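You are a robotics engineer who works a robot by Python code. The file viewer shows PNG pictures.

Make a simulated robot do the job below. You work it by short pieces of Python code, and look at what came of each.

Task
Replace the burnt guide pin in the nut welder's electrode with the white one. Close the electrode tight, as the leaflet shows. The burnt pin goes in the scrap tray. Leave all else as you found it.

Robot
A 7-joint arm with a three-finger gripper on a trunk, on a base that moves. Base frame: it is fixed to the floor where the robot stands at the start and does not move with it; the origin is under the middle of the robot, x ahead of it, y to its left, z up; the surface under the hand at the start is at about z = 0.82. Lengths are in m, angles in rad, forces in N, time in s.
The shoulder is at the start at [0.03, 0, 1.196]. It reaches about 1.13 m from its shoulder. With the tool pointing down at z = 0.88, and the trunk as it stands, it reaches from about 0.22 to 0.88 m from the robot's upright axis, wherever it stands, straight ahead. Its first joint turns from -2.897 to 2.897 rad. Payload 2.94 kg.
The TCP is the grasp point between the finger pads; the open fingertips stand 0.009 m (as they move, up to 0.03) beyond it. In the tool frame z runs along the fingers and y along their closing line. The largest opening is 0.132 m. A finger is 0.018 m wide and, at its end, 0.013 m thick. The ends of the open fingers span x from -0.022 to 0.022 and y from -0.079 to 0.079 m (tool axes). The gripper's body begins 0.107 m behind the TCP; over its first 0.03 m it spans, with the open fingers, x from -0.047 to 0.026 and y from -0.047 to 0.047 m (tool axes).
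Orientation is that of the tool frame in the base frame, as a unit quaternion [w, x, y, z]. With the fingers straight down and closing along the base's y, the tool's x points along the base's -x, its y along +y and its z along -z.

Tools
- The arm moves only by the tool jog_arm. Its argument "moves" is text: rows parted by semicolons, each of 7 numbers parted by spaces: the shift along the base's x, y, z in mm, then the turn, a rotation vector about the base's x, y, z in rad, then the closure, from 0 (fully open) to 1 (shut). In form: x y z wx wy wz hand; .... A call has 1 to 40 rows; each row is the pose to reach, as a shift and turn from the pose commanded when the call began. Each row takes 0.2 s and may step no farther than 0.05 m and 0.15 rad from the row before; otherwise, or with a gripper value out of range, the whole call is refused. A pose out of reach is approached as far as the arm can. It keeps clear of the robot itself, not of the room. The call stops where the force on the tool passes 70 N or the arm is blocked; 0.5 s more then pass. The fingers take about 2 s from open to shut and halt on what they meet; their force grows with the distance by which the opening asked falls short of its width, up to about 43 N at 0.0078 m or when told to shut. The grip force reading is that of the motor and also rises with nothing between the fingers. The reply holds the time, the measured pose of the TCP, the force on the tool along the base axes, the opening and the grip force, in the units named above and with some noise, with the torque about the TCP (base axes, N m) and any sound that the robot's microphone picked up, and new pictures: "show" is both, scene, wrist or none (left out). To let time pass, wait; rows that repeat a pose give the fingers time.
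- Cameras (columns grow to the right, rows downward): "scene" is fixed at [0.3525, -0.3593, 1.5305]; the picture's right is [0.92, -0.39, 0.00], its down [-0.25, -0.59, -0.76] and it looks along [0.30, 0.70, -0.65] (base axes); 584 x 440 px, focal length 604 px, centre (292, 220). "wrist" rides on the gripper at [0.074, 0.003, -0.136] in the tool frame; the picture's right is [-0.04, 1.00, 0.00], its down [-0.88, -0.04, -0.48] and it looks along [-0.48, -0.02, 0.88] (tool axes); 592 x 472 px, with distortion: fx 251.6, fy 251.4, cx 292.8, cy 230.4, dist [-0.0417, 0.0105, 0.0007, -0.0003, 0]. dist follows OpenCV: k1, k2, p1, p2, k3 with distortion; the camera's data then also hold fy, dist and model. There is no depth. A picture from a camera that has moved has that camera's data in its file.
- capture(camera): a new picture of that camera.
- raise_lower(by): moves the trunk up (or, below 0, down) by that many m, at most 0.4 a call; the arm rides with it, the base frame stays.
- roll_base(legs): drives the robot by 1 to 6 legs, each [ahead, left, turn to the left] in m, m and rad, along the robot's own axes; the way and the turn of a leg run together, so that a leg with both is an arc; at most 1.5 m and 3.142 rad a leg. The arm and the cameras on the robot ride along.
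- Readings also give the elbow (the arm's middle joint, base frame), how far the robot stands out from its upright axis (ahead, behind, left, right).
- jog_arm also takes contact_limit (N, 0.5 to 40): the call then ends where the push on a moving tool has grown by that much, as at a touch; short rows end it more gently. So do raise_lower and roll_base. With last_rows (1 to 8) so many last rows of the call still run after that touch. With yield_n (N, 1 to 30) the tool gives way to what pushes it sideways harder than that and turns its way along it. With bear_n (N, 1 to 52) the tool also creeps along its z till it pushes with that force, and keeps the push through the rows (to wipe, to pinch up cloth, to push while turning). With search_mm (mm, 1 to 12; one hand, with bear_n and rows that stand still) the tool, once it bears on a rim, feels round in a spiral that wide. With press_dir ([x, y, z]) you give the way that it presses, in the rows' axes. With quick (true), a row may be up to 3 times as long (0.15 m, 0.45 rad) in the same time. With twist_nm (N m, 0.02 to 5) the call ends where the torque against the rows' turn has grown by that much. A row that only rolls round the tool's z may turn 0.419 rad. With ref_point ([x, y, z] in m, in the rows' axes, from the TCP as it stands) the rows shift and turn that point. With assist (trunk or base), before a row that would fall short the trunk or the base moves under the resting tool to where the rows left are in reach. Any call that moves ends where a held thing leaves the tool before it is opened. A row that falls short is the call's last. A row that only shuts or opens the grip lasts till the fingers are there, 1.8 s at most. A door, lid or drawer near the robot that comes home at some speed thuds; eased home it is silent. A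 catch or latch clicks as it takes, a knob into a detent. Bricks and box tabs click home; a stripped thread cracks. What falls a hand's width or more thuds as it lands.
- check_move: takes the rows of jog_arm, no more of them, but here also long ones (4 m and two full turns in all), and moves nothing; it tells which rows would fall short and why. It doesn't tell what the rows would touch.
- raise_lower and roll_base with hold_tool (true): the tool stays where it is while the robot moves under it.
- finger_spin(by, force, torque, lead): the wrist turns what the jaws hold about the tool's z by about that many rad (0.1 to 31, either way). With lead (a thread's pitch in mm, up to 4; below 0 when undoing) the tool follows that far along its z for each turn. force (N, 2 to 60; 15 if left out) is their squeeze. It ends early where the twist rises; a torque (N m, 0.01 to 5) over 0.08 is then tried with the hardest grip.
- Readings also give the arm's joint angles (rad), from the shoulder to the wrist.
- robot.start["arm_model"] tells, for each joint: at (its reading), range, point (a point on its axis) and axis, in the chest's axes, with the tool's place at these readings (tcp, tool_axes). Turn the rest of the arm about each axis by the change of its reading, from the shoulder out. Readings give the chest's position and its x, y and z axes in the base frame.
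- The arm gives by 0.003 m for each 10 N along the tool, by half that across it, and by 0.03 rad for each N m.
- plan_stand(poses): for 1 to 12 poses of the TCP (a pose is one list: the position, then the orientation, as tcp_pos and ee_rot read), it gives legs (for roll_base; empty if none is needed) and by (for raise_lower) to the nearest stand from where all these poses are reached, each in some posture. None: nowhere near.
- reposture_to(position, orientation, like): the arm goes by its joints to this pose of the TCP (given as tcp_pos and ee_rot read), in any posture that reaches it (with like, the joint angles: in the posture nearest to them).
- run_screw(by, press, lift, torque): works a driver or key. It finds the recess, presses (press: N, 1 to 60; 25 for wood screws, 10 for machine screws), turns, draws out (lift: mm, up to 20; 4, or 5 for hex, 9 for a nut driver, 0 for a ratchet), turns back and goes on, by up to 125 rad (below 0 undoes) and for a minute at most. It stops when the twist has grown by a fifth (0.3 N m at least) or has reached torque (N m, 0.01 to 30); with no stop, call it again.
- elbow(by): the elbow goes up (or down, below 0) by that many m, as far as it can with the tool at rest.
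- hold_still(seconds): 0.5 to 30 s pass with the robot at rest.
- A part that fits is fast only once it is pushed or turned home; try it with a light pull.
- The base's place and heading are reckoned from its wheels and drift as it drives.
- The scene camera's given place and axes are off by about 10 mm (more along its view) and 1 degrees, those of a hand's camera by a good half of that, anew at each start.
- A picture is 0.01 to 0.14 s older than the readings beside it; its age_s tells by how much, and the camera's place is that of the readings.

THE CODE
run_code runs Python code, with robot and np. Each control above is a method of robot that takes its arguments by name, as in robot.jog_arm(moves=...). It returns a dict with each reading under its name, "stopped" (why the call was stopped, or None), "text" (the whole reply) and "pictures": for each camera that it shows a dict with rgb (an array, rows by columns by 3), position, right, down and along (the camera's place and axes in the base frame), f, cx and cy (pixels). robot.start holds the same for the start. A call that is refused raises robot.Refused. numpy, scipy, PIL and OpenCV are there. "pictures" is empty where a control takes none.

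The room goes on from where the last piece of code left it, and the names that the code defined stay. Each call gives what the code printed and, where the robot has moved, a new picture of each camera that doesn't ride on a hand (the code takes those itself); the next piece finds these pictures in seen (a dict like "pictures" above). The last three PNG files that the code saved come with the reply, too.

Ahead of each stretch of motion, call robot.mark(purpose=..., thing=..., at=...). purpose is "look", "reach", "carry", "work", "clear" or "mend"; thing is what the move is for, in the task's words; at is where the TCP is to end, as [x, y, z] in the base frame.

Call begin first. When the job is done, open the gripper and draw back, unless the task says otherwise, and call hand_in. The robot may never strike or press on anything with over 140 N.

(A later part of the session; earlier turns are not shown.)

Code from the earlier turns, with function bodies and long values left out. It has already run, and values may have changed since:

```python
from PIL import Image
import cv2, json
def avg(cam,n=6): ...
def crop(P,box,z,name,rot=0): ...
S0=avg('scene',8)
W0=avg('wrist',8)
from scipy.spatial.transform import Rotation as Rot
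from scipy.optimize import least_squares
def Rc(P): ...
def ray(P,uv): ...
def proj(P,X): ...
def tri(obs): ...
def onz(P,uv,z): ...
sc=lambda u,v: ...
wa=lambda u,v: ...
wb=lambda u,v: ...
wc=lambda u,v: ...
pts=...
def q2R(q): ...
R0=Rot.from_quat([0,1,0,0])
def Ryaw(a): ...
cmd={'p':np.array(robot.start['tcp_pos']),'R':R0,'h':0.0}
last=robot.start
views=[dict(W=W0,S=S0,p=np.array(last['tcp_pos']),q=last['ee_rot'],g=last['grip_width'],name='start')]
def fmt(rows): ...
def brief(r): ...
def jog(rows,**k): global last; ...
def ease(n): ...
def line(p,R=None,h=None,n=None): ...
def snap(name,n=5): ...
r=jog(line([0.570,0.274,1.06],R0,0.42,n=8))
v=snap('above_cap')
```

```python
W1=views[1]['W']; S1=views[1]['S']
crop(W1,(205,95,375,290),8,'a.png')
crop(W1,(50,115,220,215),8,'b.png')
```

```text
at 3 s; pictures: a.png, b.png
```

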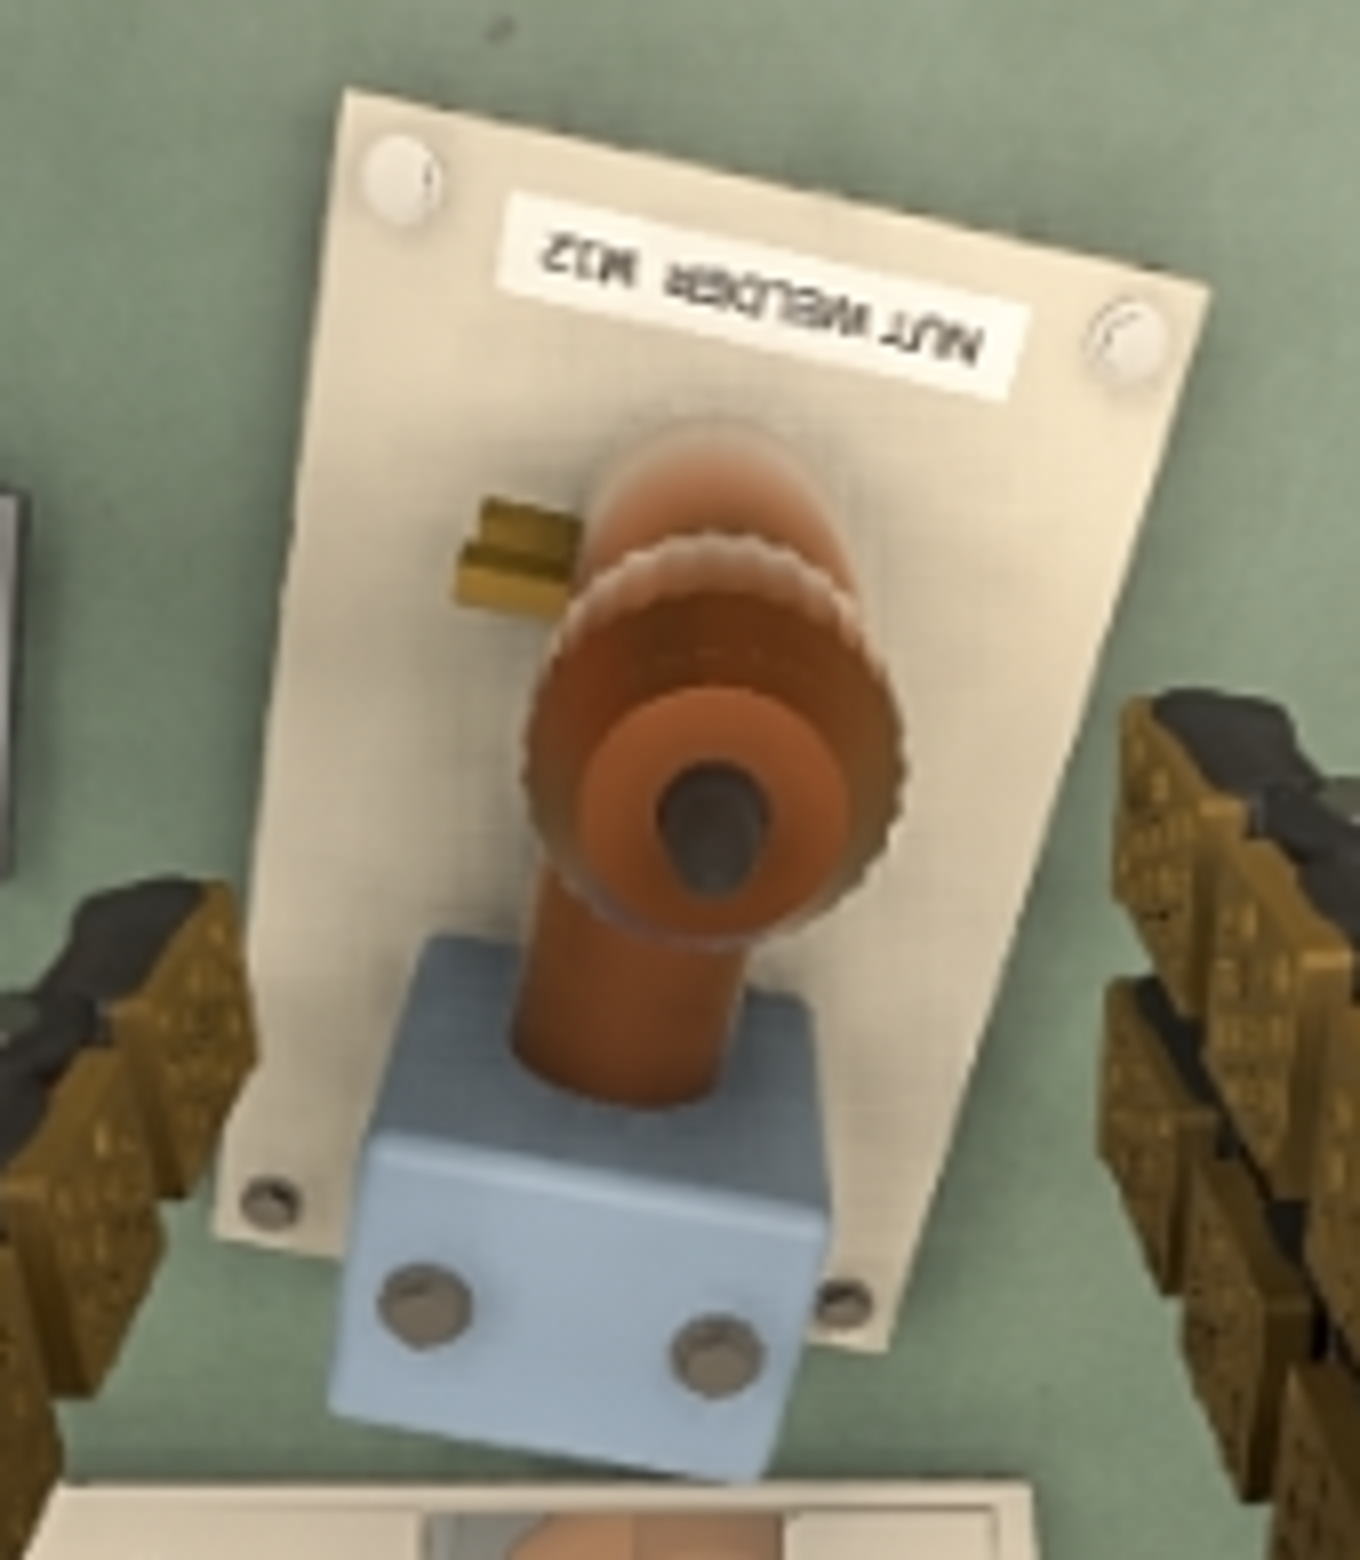

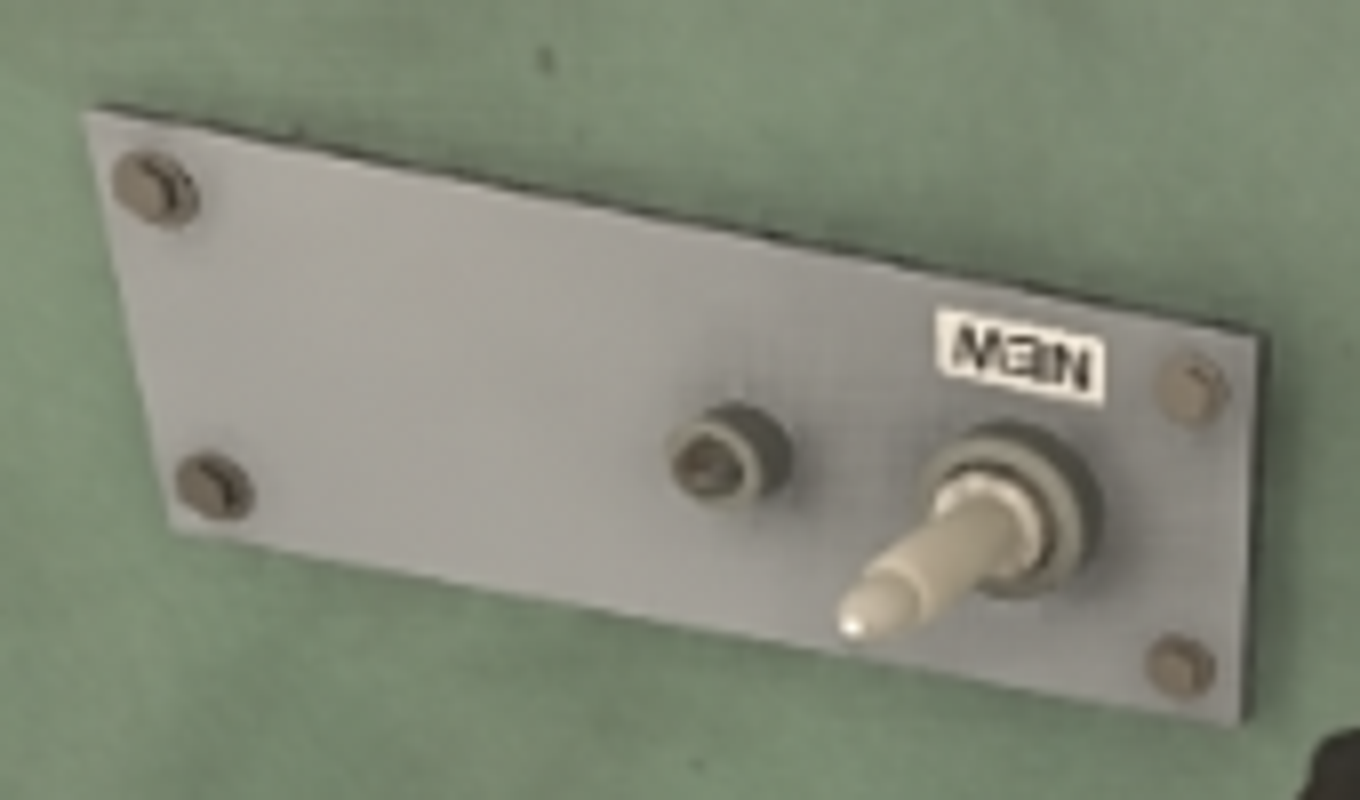

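```python
# nominal mount from views
def mount(v):
    R=q2R(v['q']); return R.inv().apply(v['W']['position']-v['p']), R.inv()*Rot.from_matrix(Rc(v['W']))
for v in views: m=mount(v); print(m[0],m[1].as_rotvec())
mt=np.mean([mount(v)[0] for v in views],0); mR=Rot.from_rotvec(np.mean([mount(v)[1].as_rotvec() for v in views],0))
def toolpose(v):
    R=Rot.from_matrix(Rc(v['W']))*mR.inv(); return v['W']['position']-R.apply(mt),R
def C(x0,y0,z): return lambda u,v:(x0+u/z,y0+v/z)
OBS=[] # (view,cam,name,uv,sigma)
def add(vi,cam,f,d,s=0.4):
    for k,uv in d.items(): OBS.append((vi,cam,k,np.array(f(*uv)),s))
for k,(a,b) in pts.items():
    s=0.8 if 'tip' in k else 0.4
    OBS.append((0,'S',k,np.array(a),s)); OBS.append((0,'W',k,np.array(b),s))
add(0,'W',wa,{'c_bl':(712,1171),'spot1':(379,47),'spot2':(994,866)})
add(0,'W',wb,{'n_fr':(108,104),'n_br':(147,455),'spot3':(499,60),'spot4':(588,658)})
add(0,'S',sc,{'spot1':(33,762),'spot2':(510,259),'spot4':(1004,1295)},0.6)
a1=C(205,95,8); b1=C(50,115,8); s1=C(180,40,5)
add(1,'W',a1,{'c_fr':(345,86),'c_fl':(1213,289),'c_br':(213,1236),'c_bl':(886,1353),'captop':(714,812),'b_fr':(400,182),'b_fl':(1132,342),'bb_r':(423,1313),'bb_l':(717,1362),'leaf_l':(1032,1483),'spot1':(499,28)})
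add(1,'W',a1,{'tip':(713,873)},0.8)
add(1,'W',b1,{'n_fr':(82,110),'n_fl':(1259,338),'n_bl':(1240,726),'n_br':(169,527),'nb_fl':(1188,392),'nb_bl':(1174,669),'spot3':(545,59),'spot4':(698,765)})
add(1,'W',b1,{'newtip':(855,625),'pegtip':(694,470)},0.8)
add(1,'W',a1,{'F:t+':(228,882),'F:t-':(257,1055),'F:a+':(1120,703),'F:a-':(1113,890),'F:b+':(1105,988),'F:b-':(1098,1145)},0.7)
add(1,'S',s1,{'F:a+':(217,634),'F:a-':(275,622),'F:b+':(303,614)},0.6)
PT={}
def cams(x,vi,dv):
    v=views[vi]; p,R=toolpose(v); p=p+dv[:3]; R=Rot.from_rotvec(dv[3:])*R
    W=dict(v['W']); M=(R*Rot.from_rotvec(x[9:12])*mR).as_matrix(); W.update(position=p+R.apply(mt+x[6:9]),right=M[:,0],down=M[:,1],along=M[:,2])
    S=dict(v['S']); M=Rot.from_rotvec(x[3:6]).as_matrix()@Rc(S0); S.update(position=S0['position']+x[:3],right=M[:,0],down=M[:,1],along=M[:,2])
    return dict(W=W,S=S,p=p,R=R)
def BA(verbose=True):
    global XC,DV,CV,FZ
    names=sorted({o[2] for o in OBS if not o[2].startswith('F:')})
    for k in names:
        if k not in PT:
            ob=[(views[o[0]][o[1]],o[3]) for o in OBS if o[2]==k]
            PT[k]=tri(ob)[0] if len(ob)>1 else onz(*ob[0],0.83)
    vis=sorted({o[0] for o in OBS}); fv=sorted({o[0] for o in OBS if o[2].startswith('F:')})
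    i0=13;i1=i0+6*len(vis);i2=i1+2*len(fv)
    x0=np.r_[np.zeros(12),0.009,np.zeros(6*len(vis)),np.tile([0.02,0],len(fv)),np.concatenate([PT[k] for k in names])]
    def f(x,det=False):
        P={k:x[i2+3*i:i2+3*i+3] for i,k in enumerate(names)}
        cv={vi:cams(x,vi,x[i0+6*i:i0+6*i+6]) for i,vi in enumerate(vis)}
        r=[]
        for vi,cam,k,uv,s in OBS:
            if k.startswith('F:'):
                j=fv.index(vi); zt,dw=x[i1+2*j:i1+2*j+2]; hw=views[vi]['g']/2+dw
                X=cv[vi]['p']+cv[vi]['R'].apply([{'t':0,'a':0.013,'b':-0.013}[k[2]]+x[12]*(1 if k[3]=='+' else -1),-hw if k[2]=='t' else hw,zt])
            else: X=P[k]
            e=(proj(cv[vi][cam],X)-uv)/s; r+=list(e)
            if det and np.abs(e).max()>2: print('res',vi,cam,k,e*s)
        r+=list(x[:3]/0.01)+list(x[3:6]/0.015)+list(x[6:9]/0.005)+list(x[9:12]/0.009)+[(x[12]-0.009)/0.001]
        for i in range(len(vis)): r+=list(x[i0+6*i:i0+6*i+3]/0.0003)+list(x[i0+6*i+3:i0+6*i+6]/0.0015)
        for j in range(len(fv)): r+=[(x[i1+2*j]-0.022)/0.008,x[i1+2*j+1]/0.0007]
        for g in (['c_fl','c_fr','c_br','c_bl'],['n_fl','n_fr','n_br','n_bl'],['b_fl','b_fr','b_br'],['bb_l','bb_r'],['spot1','spot2','spot3','spot4'],['nb_fl','nb_bl']):
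            for k in g[1:]: r.append((P[k][2]-P[g[0]][2])/0.0002)
        for c in 'cn':
            a,b,cc,d=[P[c+'_'+k] for k in('fl','fr','br','bl')]
            r+=list((a+cc-b-d)[:2]/0.0002); r.append((np.linalg.norm(a-cc)-np.linalg.norm(b-d))/0.0002)
        return np.array(r)
    sol=least_squares(f,x0,x_scale=0.001,loss='soft_l1',f_scale=1.5); x=sol.x
    cov=np.linalg.pinv(sol.jac.T@sol.jac); sd=np.sqrt(np.diag(cov))
    XC=x[:13]; DV={vi:x[i0+6*i:i0+6*i+6] for i,vi in enumerate(vis)}
    for i,k in enumerate(names): PT[k]=x[i2+3*i:i2+3*i+3]
    if verbose:
        f(x,True); print('cost',sol.cost,len(sol.fun)-len(x)); print(x[:13]);print(sd[:13]); print('finger',fv,x[i1:i2],sd[i1:i2])
        for i,k in enumerate(names): print(k,PT[k],sd[i2+3*i:i2+3*i+3])
def V(vi):
    vi%=len(views); return cams(XC,vi,DV.get(vi,np.zeros(6)))
BA()
print(np.linalg.norm(PT['c_fl']-PT['c_fr']),np.linalg.norm(PT['c_br']-PT['c_fr']),np.linalg.norm(PT['n_fl']-PT['n_fr']),np.linalg.norm(PT['n_br']-PT['n_fr']))
```

```text
[ 0.0748  0.0033 -0.1359] [-0.3825 -0.4014  1.577 ]
[ 0.0731  0.003  -0.1369] [-0.3805 -0.3975  1.5783]
cost 11.40262276364774 97
[ 0.0091 -0.0021  0.0014 -0.0091 -0.0042  0.0001  0.0013  0.0033 -0.0005  0.0025 -0.0065  0.0028  0.0084]
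[0.0043 0.0044 0.0053 0.0045 0.0037 0.005  0.0008 0.0007 0.004  0.0035 0.0033 0.0043 0.0002]
finger [1] [0.0243 0.0002] [0.0041 0.0004]
b_br [0.7176 0.1752 0.8397] [0.0019 0.0014 0.0048]
b_fl [0.5509 0.3475 0.8397] [0.0011 0.0012 0.0048]
b_fr [0.52   0.2261 0.8397] [0.0011 0.001  0.0048]
bb_l [0.6979 0.2704 0.9264] [0.0014 0.001  0.0045]
bb_r [0.6856 0.2223 0.9264] [0.0013 0.0009 0.0045]
c_bl [0.7632 0.3049 0.8371] [0.002  0.0014 0.0048]
c_br [0.726  0.161  0.8372] [0.0019 0.0013 0.0048]
c_fl [0.5428 0.3619 0.8371] [0.0011 0.0013 0.0048]
c_fr [0.5056 0.218  0.8371] [0.0011 0.001  0.0048]
captop [0.5813 0.275  0.9743] [0.0008 0.0006 0.0043]
leaf_l [0.8089 0.3404 0.829 ] [0.0026 0.0018 0.0052]
n_bl [0.6456 0.13   0.8307] [0.0015 0.0012 0.0048]
n_br [ 0.594  -0.0718  0.8308] [0.002  0.0023 0.0048]
n_fl [0.5702 0.1493 0.8307] [0.0013 0.0011 0.0048]
n_fr [ 0.5186 -0.0525  0.8307] [0.0019 0.0023 0.0048]
nb_bl [0.6317 0.1212 0.8349] [0.0015 0.0013 0.0048]
nb_fl [0.5782 0.1357 0.8349] [0.0013 0.0012 0.0048]
newtip [0.5972 0.099  0.8988] [0.0015 0.0014 0.0047]
pegtip [0.584  0.0497 0.8511] [0.0017 0.0017 0.0049]
spot1 [0.4983 0.243  0.8244] [0.0011 0.001  0.0049]
spot2 [0.6874 0.3743 0.8244] [0.0019 0.0017 0.0049]
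spot3 [0.516  0.0302 0.8244] [0.0017 0.0018 0.0049]
spot4 [0.6513 0.0117 0.8244] [0.0019 0.0018 0.0049]
tip [0.5813 0.2748 0.9926] [0.001  0.0007 0.0045]
0.14860542995805687 0.22768195205702033 0.20826838876487866 0.0777541786234343
at 3 s; pictures: none, as the robot has not moved
```

```python
for i in range(5):
    c=robot.capture(camera='wrist'); P=c['pictures']['wrist']; print(P['position'],P['along'],P['right'],P['age_s'])
print(c.keys())
def circ(c,r,n=72):
    a=np.linspace(0,2*np.pi,n); return np.array(c)+np.c_[r*np.cos(a),r*np.sin(a),0*a]
from PIL import ImageDraw
def over(P,box,z,name,curves=(),dots=()):
    im=Image.fromarray(P['rgb']).crop(box); im=im.resize((im.width*z,im.height*z),Image.BICUBIC); d=ImageDraw.Draw(im)
    for cu in curves:
        uv=(np.atleast_2d(proj(P,cu))-box[:2])*z
        for u,w in uv: d.ellipse([u-1,w-1,u+1,w+1],fill=(0,255,255))
    for X in dots:
        u,w=(proj(P,X)-box[:2])*z; d.line([u-7,w,u+7,w],fill=(255,0,255));d.line([u,w-7,u,w+7],fill=(255,0,255))
    im.save(name)
E=PT['captop'].copy()
cv=[circ(E,0.0155),circ(E-[0,0,0.018],0.0238),circ(E-[0,0,0.048],0.0238),circ(E-[0,0,0.053],0.0225),circ([*E[:2],PT['c_fl'][2]],0.0225)]
over(V(1)['W'],(255,135,335,225),11,'a.png',cv); over(V(1)['S'],(225,190,290,295),11,'b.png',cv)
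```

```text
[0.4958 0.275  1.1987] [ 0.4767 -0.0224 -0.8788] [ 0.0435  0.9991 -0.0018] 0.081
[0.4958 0.275  1.1987] [ 0.4767 -0.0224 -0.8788] [ 0.0435  0.9991 -0.0018] 0.081
[0.4958 0.275  1.1987] [ 0.4767 -0.0224 -0.8788] [ 0.0435  0.9991 -0.0018] 0.081
[0.4958 0.275  1.1987] [ 0.4767 -0.0224 -0.8788] [ 0.0435  0.9991 -0.0018] 0.081
[0.4958 0.275  1.1987] [ 0.4767 -0.0224 -0.8788] [ 0.0435  0.9991 -0.0018] 0.081
dict_keys(['stopped', 'text', 'taken', 'pictures'])
at 3 s; pictures: a.png, b.png
```

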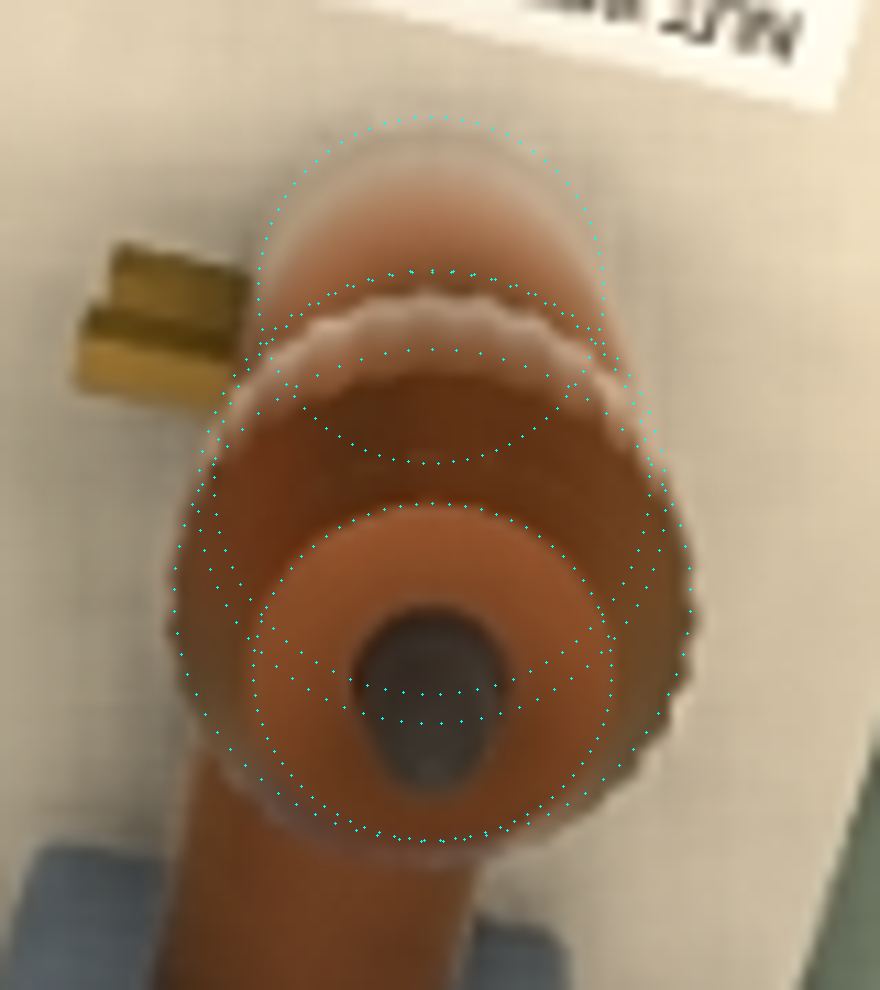

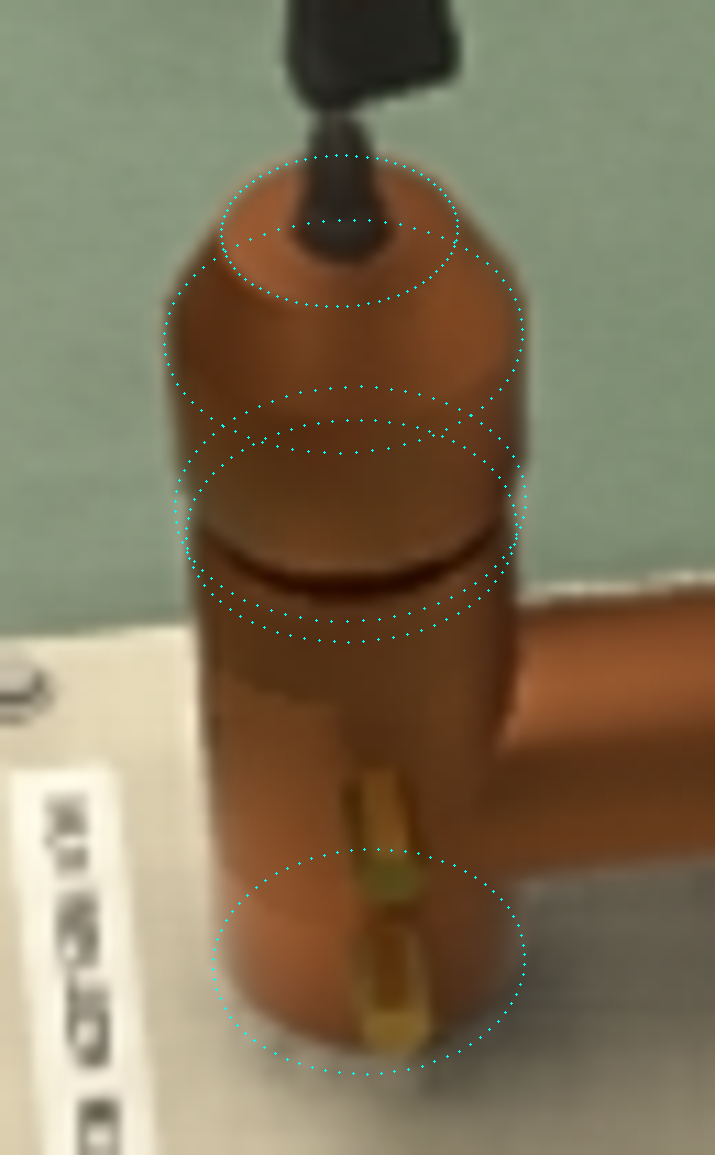

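```python
a=robot.capture(camera='wrist')['pictures']['wrist']['rgb'].astype(int); b=robot.capture(camera='wrist')['pictures']['wrist']['rgb'].astype(int); print(np.abs(a-b).mean())
print(toolpose(views[0])[0],toolpose(views[1])[0])
off=toolpose(views[1])[0]-cmd['p']; print(off)
cmd['p']=cmd['p']+off*0.7
robot.mark(purpose='reach',thing='electrode cap',at=[0.5813,0.275,0.967])
n=12; s=ease(n); d=np.array([0.5813,0.275,0.967])-cmd['p']
rows=[]
for i in range(n):
    sx=min(1,s[i]*2.2); rows.append([d[0]*sx*1000,d[1]*sx*1000,d[2]*s[i]*1000,0,0,-1.57*(i+1)/n,0.42])
print(robot.check_move(moves=fmt(rows))['text'])
r=jog(rows); brief(r)
v=snap('at_cap',3); print(toolpose(v)[0])
cv=[circ(E,0.0155),circ(E-[0,0,0.013],0.024),circ(E-[0,0,0.039],0.024)]
over(V(-1)['W'],(0,0,592,472),2,'w.png',cv,list(PT.values())); over(V(-1)['S'],(180,100,380,330),5,'s.png',cv)
```

```text
14.47110484425103
[0.5243 0.2782 1.1758] [0.57   0.2716 1.0625]
[-0.     -0.0024  0.0025]
every row is in reach
t 5.6 tcp [0.5791, 0.2735, 0.9686] yaw -1.572 zax [-0.0014  0.0042] F [-0.2, 1.2, 0.2] M [-0.01, 0.01, -0.04] w 0.0763 ff 0.1 j [-0.459, 0.429, 0.447, 1.501, 0.005, 0.757, 2.028] stop None
[0.5793 0.2729 0.9677]
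at 6 s; pictures: scene, w.png, s.png
```

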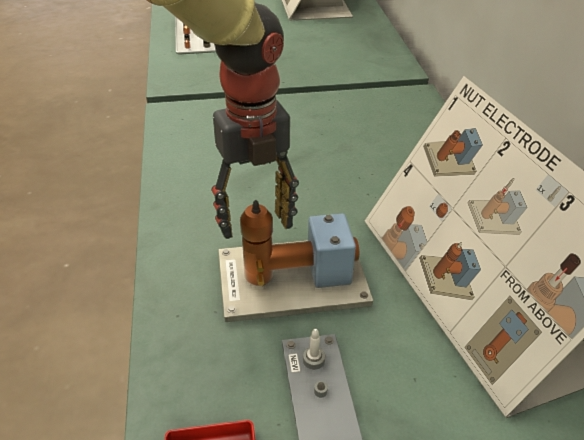

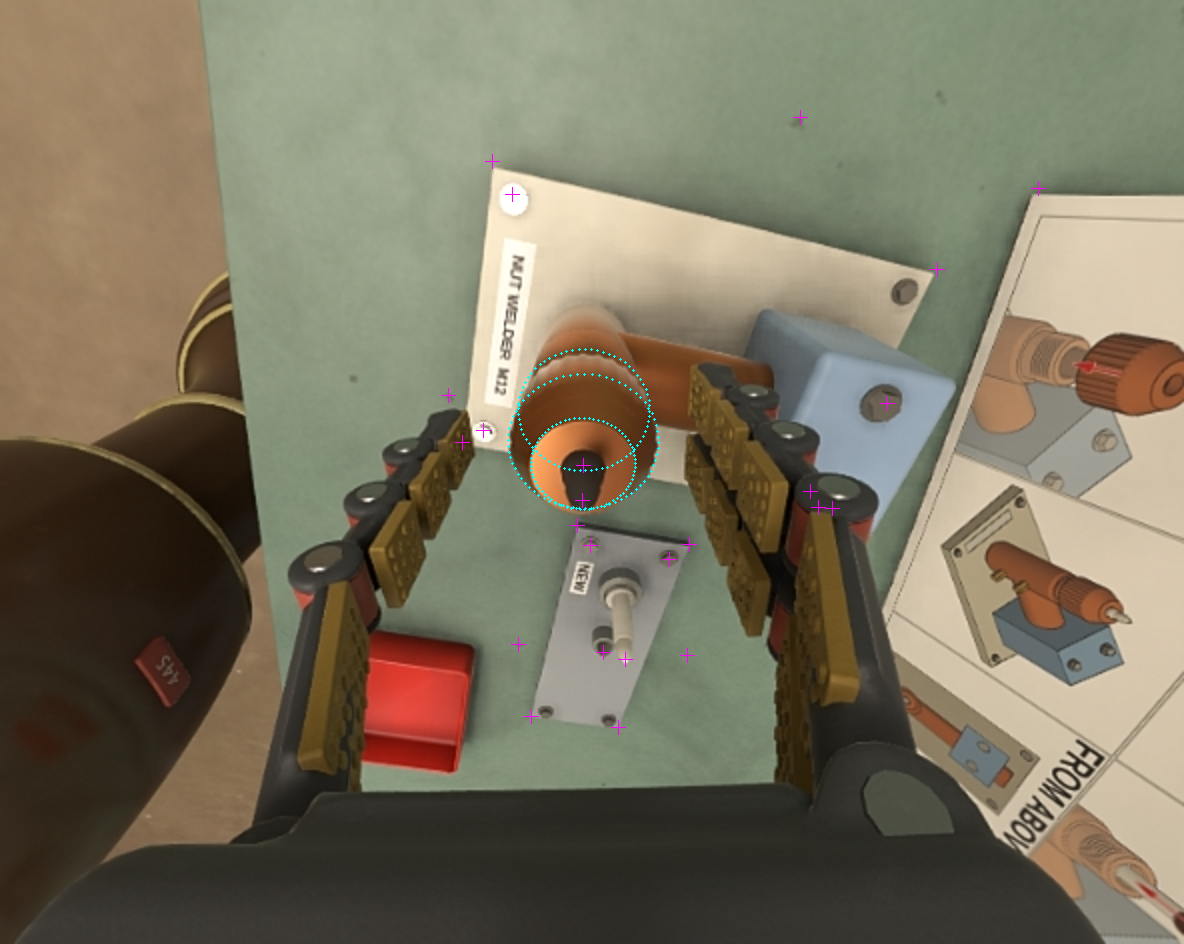

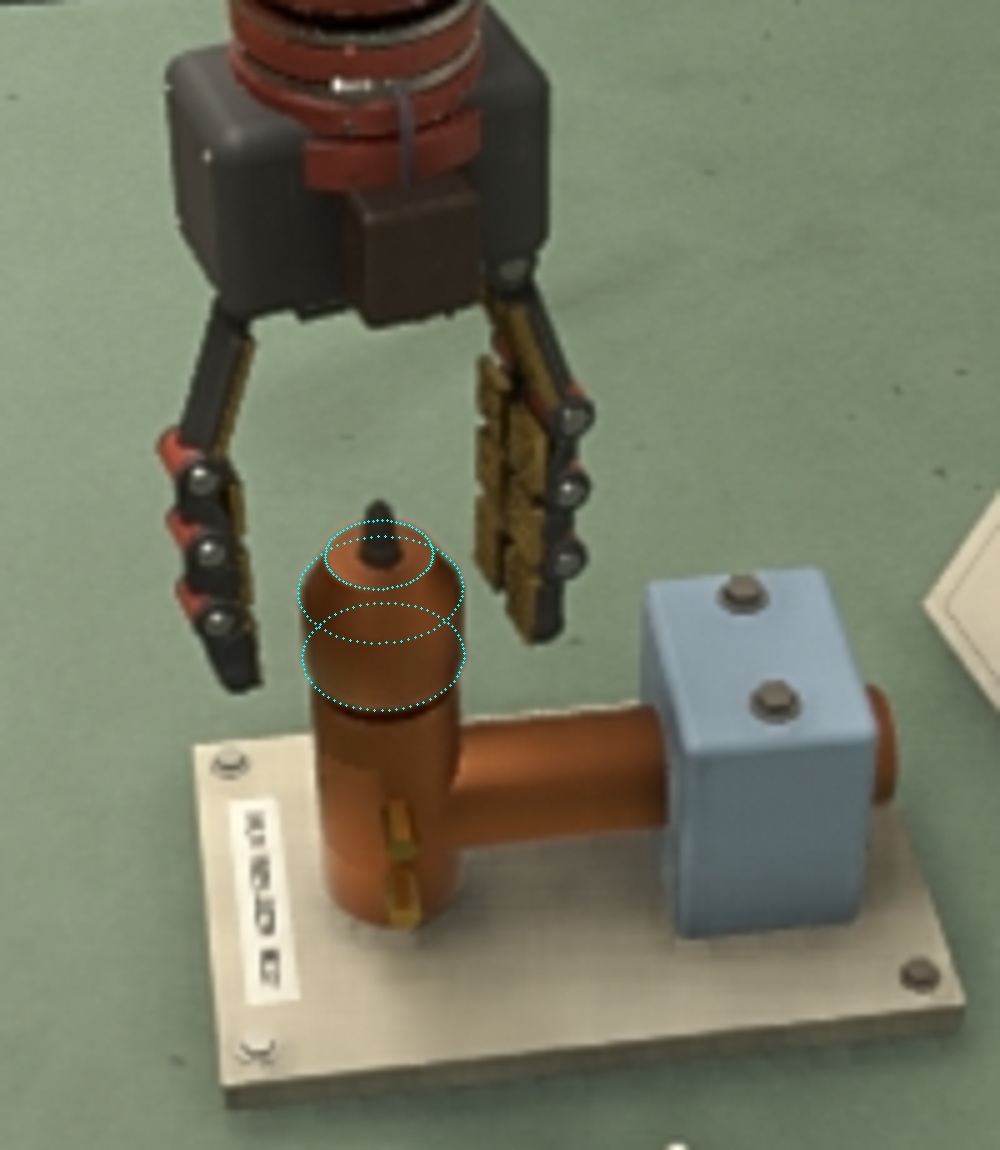

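```python
views[2]['W']=avg('wrist',8); views[2]['S']=avg('scene',8); print(toolpose(views[2])[0])
W2=views[2]['W']
crop(W2,(160,50,360,270),7,'a.png'); crop(W2,(360,35,540,230),7,'b.png'); crop(W2,(245,250,365,375),10,'c.png')
```

```text
[0.5793 0.2729 0.9677]
at 6 s; pictures: a.png, b.png, c.png
```

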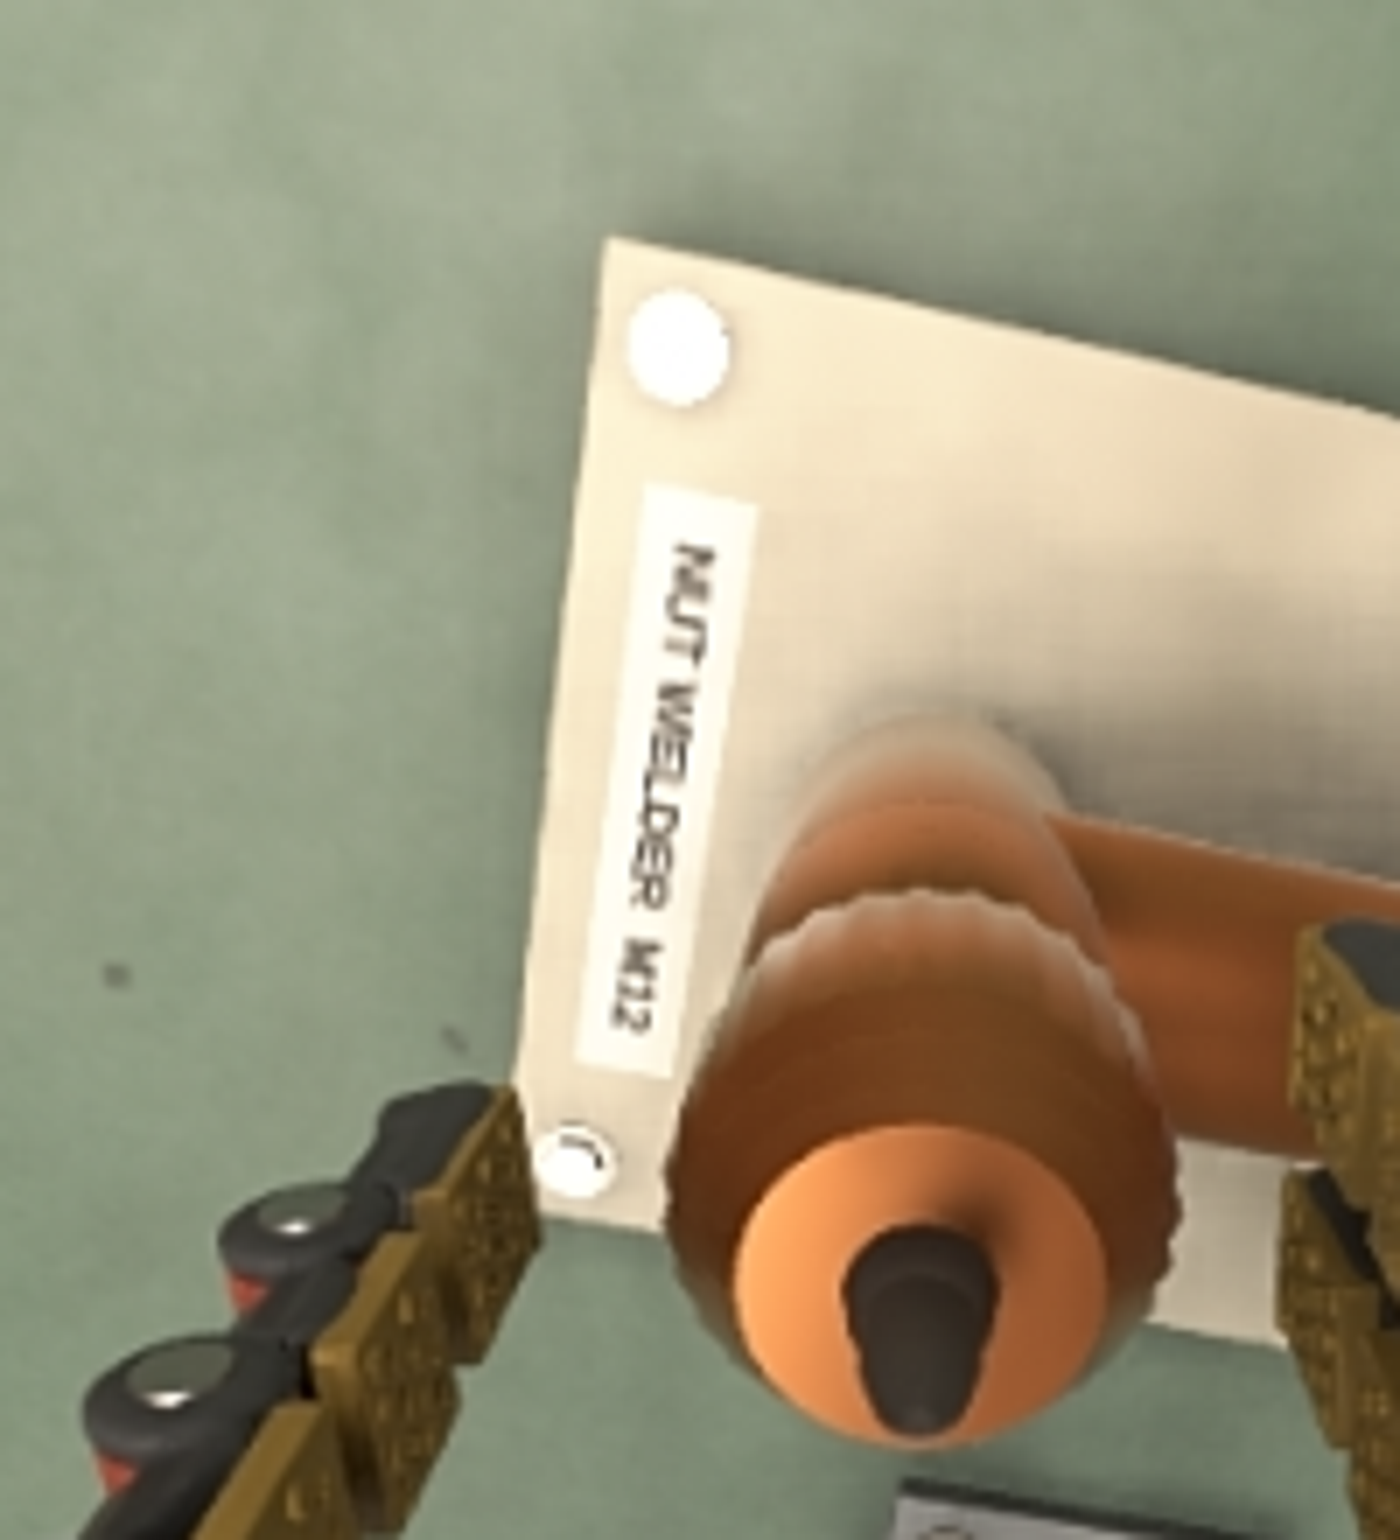

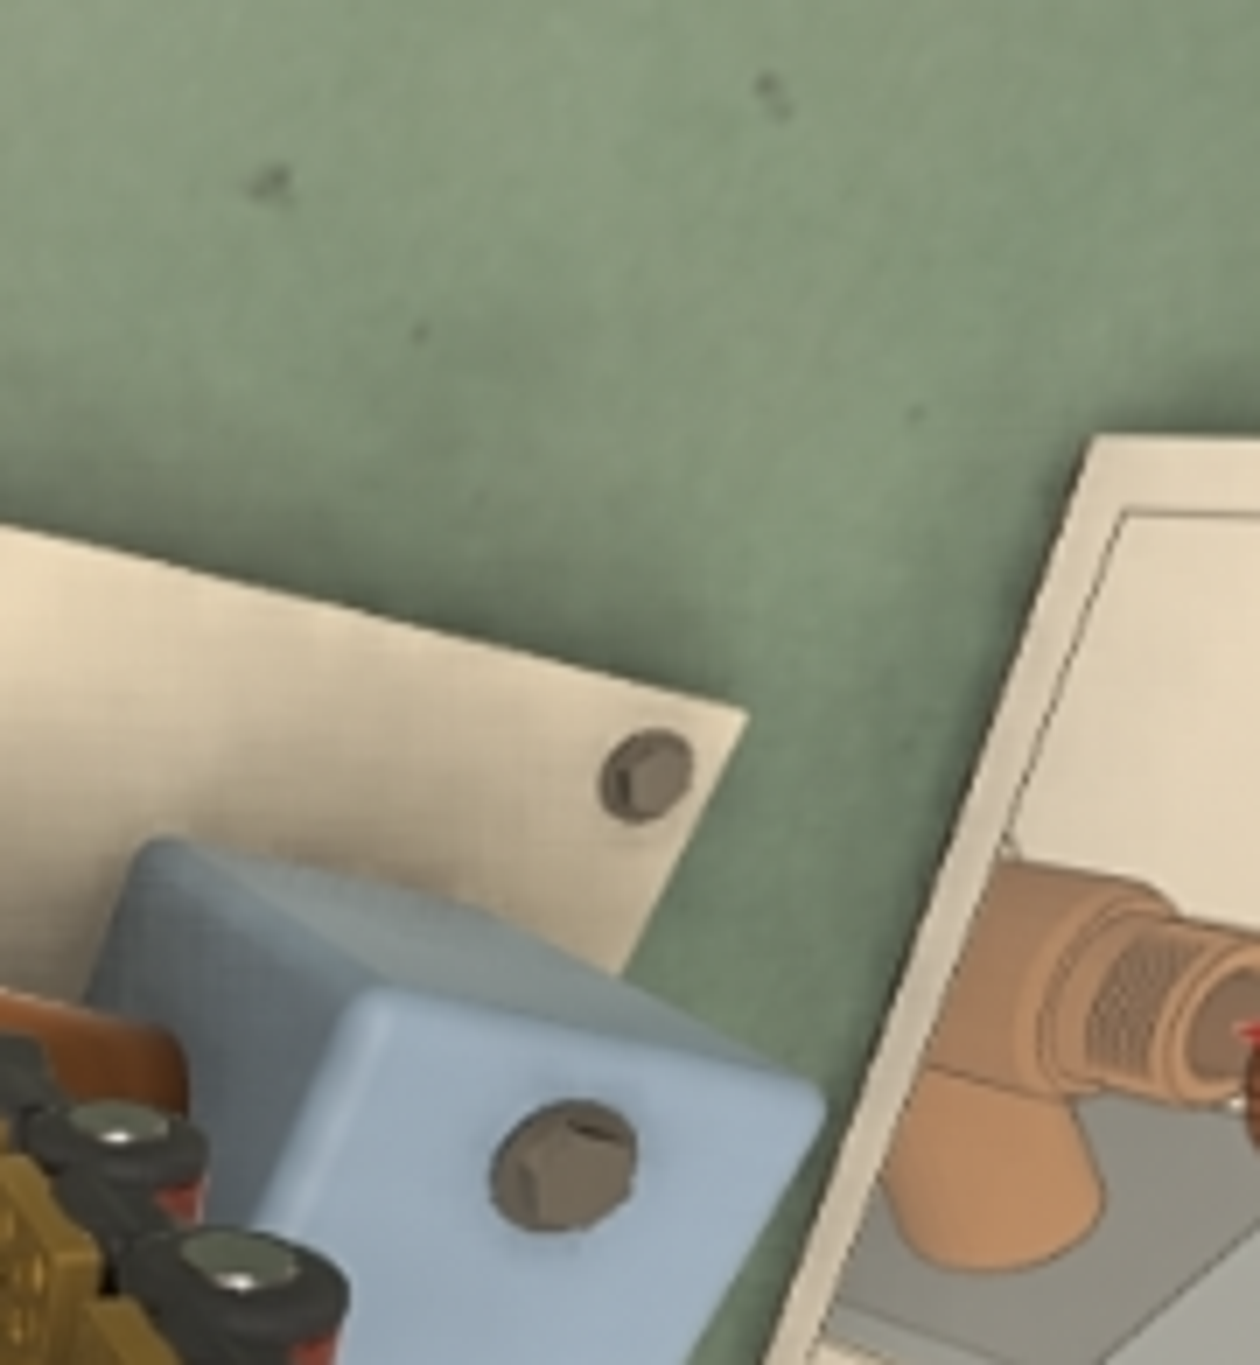

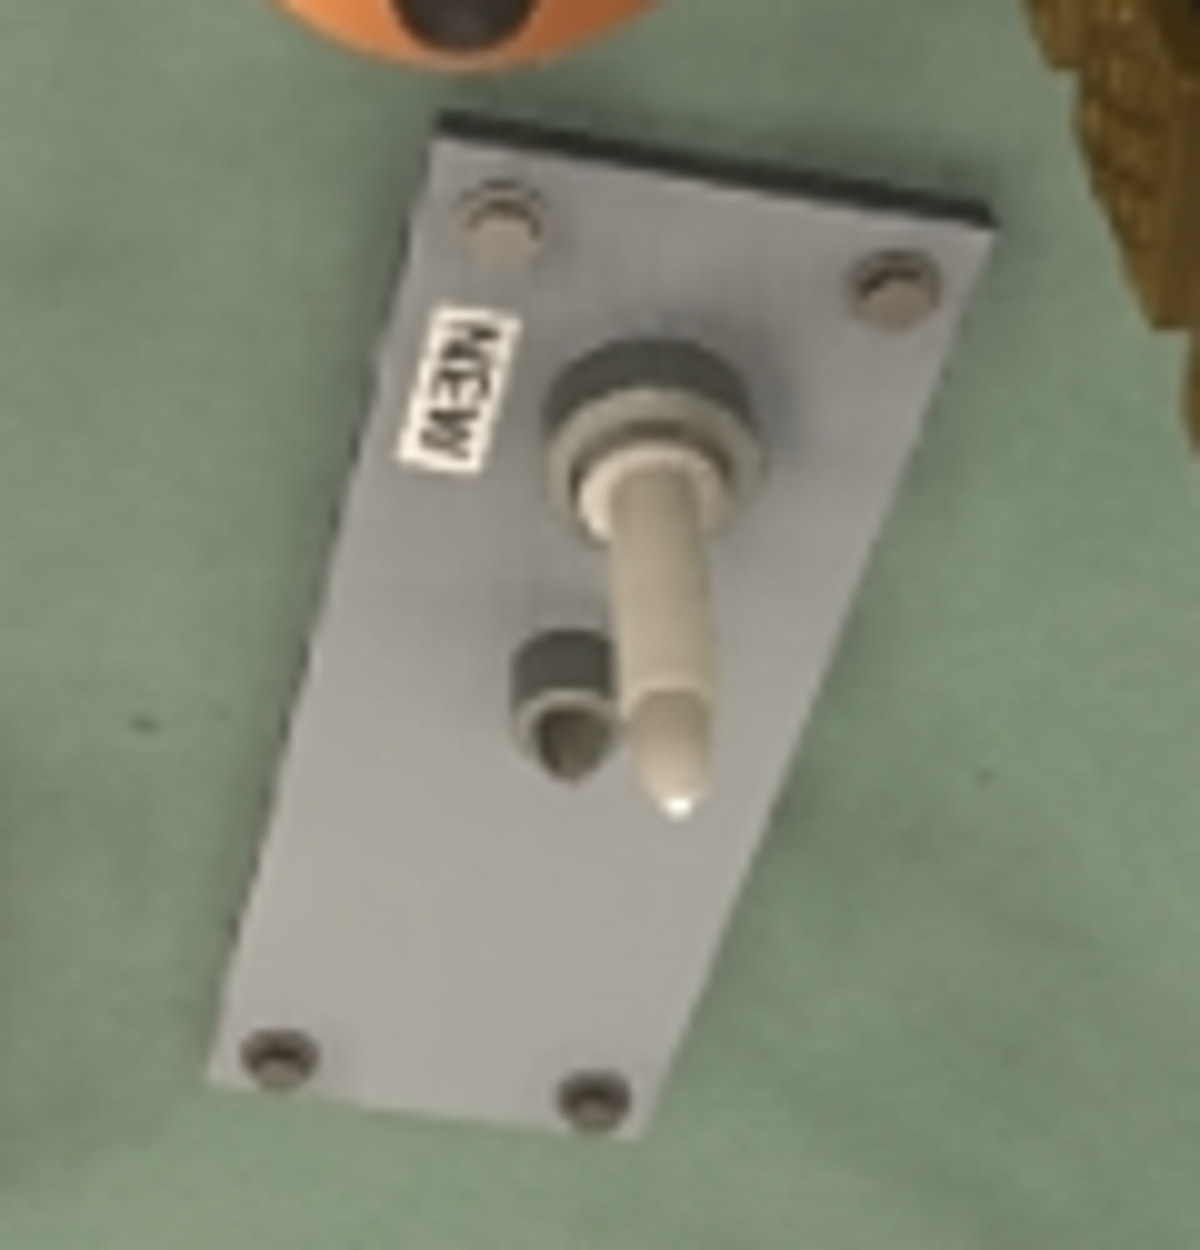

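```python
add(2,'W',C(160,50,7),{'c_fl':(606,234),'b_fl':(675,355),'b_fr':(572,1169),'captop':(921,1291),'spot1':(455,1041)})
add(2,'W',C(160,50,7),{'tip':(919,1412)},1.0)
add(2,'W',C(360,35,7),{'c_bl':(750,712),'leaf_l':(1094,434),'bb_l':(570,1180),'spot2':(273,182)})
add(2,'W',C(245,250,10),{'n_fl':(432,138),'n_bl':(998,230),'n_br':(641,1137),'n_fr':(205,1083),'nb_fl':(502,236),'nb_bl':(895,302),'spot3':(143,722),'spot4':(985,776)})
add(2,'W',C(245,250,10),{'newtip':(679,803),'pegtip':(571,768)},0.8)
import inspect
# looser pose prior
_ls=least_squares
BA()
print(DV); print(np.linalg.norm(PT['c_fl']-PT['c_fr']),np.linalg.norm(PT['c_br']-PT['c_fr']),np.linalg.norm(PT['n_fl']-PT['n_fr']),np.linalg.norm(PT['n_br']-PT['n_fr']))
```

```text
cost 21.509345148005096 137
[ 0.0075 -0.0072  0.0027 -0.0083 -0.0026 -0.001   0.0026  0.0036 -0.0007  0.0038 -0.0063  0.0054  0.0086]
[0.0038 0.0035 0.0049 0.0038 0.0025 0.0049 0.0006 0.0005 0.0041 0.0016 0.0016 0.0044 0.0002]
finger [1] [0.0266 0.0007] [0.0041 0.0003]
b_br [0.7173 0.1731 0.8374] [0.001  0.0011 0.0043]
b_fl [0.5501 0.3466 0.8374] [0.0006 0.0006 0.0043]
b_fr [0.5186 0.2249 0.8374] [0.0005 0.0006 0.0043]
bb_l [0.6979 0.2692 0.9241] [0.0007 0.0007 0.0042]
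bb_r [0.6857 0.2209 0.9241] [0.0008 0.0008 0.0042]
c_bl [0.7638 0.3037 0.8343] [0.001  0.001  0.0043]
c_br [0.726  0.159  0.8344] [0.001  0.001  0.0043]
c_fl [0.5421 0.3617 0.8343] [0.0006 0.0006 0.0043]
c_fr [0.5043 0.217  0.8343] [0.0006 0.0007 0.0043]
captop [0.581  0.2743 0.972 ] [0.0004 0.0004 0.0041]
leaf_l [0.8092 0.3391 0.8263] [0.0014 0.0012 0.0046]
n_bl [0.6452 0.1279 0.828 ] [0.0009 0.0008 0.0043]
n_br [ 0.5926 -0.0753  0.8281] [0.0017 0.0015 0.0043]
n_fl [0.569  0.1476 0.8281] [0.0007 0.0007 0.0043]
n_fr [ 0.5165 -0.0556  0.8281] [0.0016 0.0015 0.0043]
nb_bl [0.6311 0.1192 0.8322] [0.0009 0.0009 0.0043]
nb_fl [0.5772 0.1337 0.8322] [0.0008 0.0008 0.0043]
newtip [0.5965 0.0968 0.8965] [0.0011 0.0011 0.0043]
pegtip [0.583  0.047  0.8486] [0.0013 0.0012 0.0044]
spot1 [0.4972 0.2422 0.821 ] [0.0006 0.0006 0.0043]
spot2 [0.6879 0.3742 0.821 ] [0.0009 0.0008 0.0044]
spot3 [0.5142 0.0274 0.821 ] [0.0012 0.0012 0.0044]
spot4 [0.6508 0.0085 0.821 ] [0.0014 0.0012 0.0044]
tip [0.5809 0.2741 0.9907] [0.0005 0.0006 0.0042]
{0: array([ 0.0002, -0.0002,  0.0001, -0.0008, -0.0011, -0.0006]), 1: array([-0.0002, -0.0002, -0.0003,  0.    ,  0.0014,  0.0003]), 2: array([-0.    ,  0.0004,  0.0002, -0.0002, -0.0005, -0.    ])}
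0.14956870655045415 0.22913210144128818 0.20987402060558713 0.07862775631701428
at 6 s; pictures: none, as the robot has not moved
```

```python
E=PT['captop'].copy()
robot.mark(purpose='reach',thing='electrode cap',at=[0.581,0.2743,0.966])
r=jog([[1.6,1.1,-1.8,0,0,0,0.5],[1.6,1.1,-1.8,0,0,0,0.73]]); print(r['text'])
v=snap('cap_grip',4); print(toolpose(v)[0])
cv=[circ(E,0.0155),circ(E-[0,0,0.013],0.024),circ(E-[0,0,0.039],0.024)]
over(V(-1)['W'],(200,130,400,330),5,'w.png',cv); over(V(-1)['S'],(210,160,310,270),9,'s.png',cv)
```

```text
time_s: 6.8
tcp_pos: [0.5824, 0.2754, 0.9645]
ee_rot: [-0.001, 0.708, 0.706, -0.002]
contact_force: [0.5, 0.4, 0.0]
moment: [0.02, 0.02, -0.02]
grip_width: 0.0469
finger_force: 36.9
joint angles: [-0.461, 0.44, 0.445, 1.491, 0.003, 0.764, 2.03]
elbow: [0.2959, 0.1319, 1.5083]
joints allow a turn about the tool's z of: [0.873, -4.887]
trunk travel left (down, up): [-0.259, 0.281]
robot x, y, heading: [-0.0047, -0.0049, -0.0]
stands out: [0.648, 0.27, 0.371, 0.27]
chest position: [0.006, 0.0031, 1.1947]
chest axes: [[1.0, 0.0, -0.0048], [0.0, 1.0, -0.0031], [0.0048, 0.0031, 1.0]]
[0.5813 0.2749 0.9657]
at 7 s; pictures: scene, w.png, s.png
```

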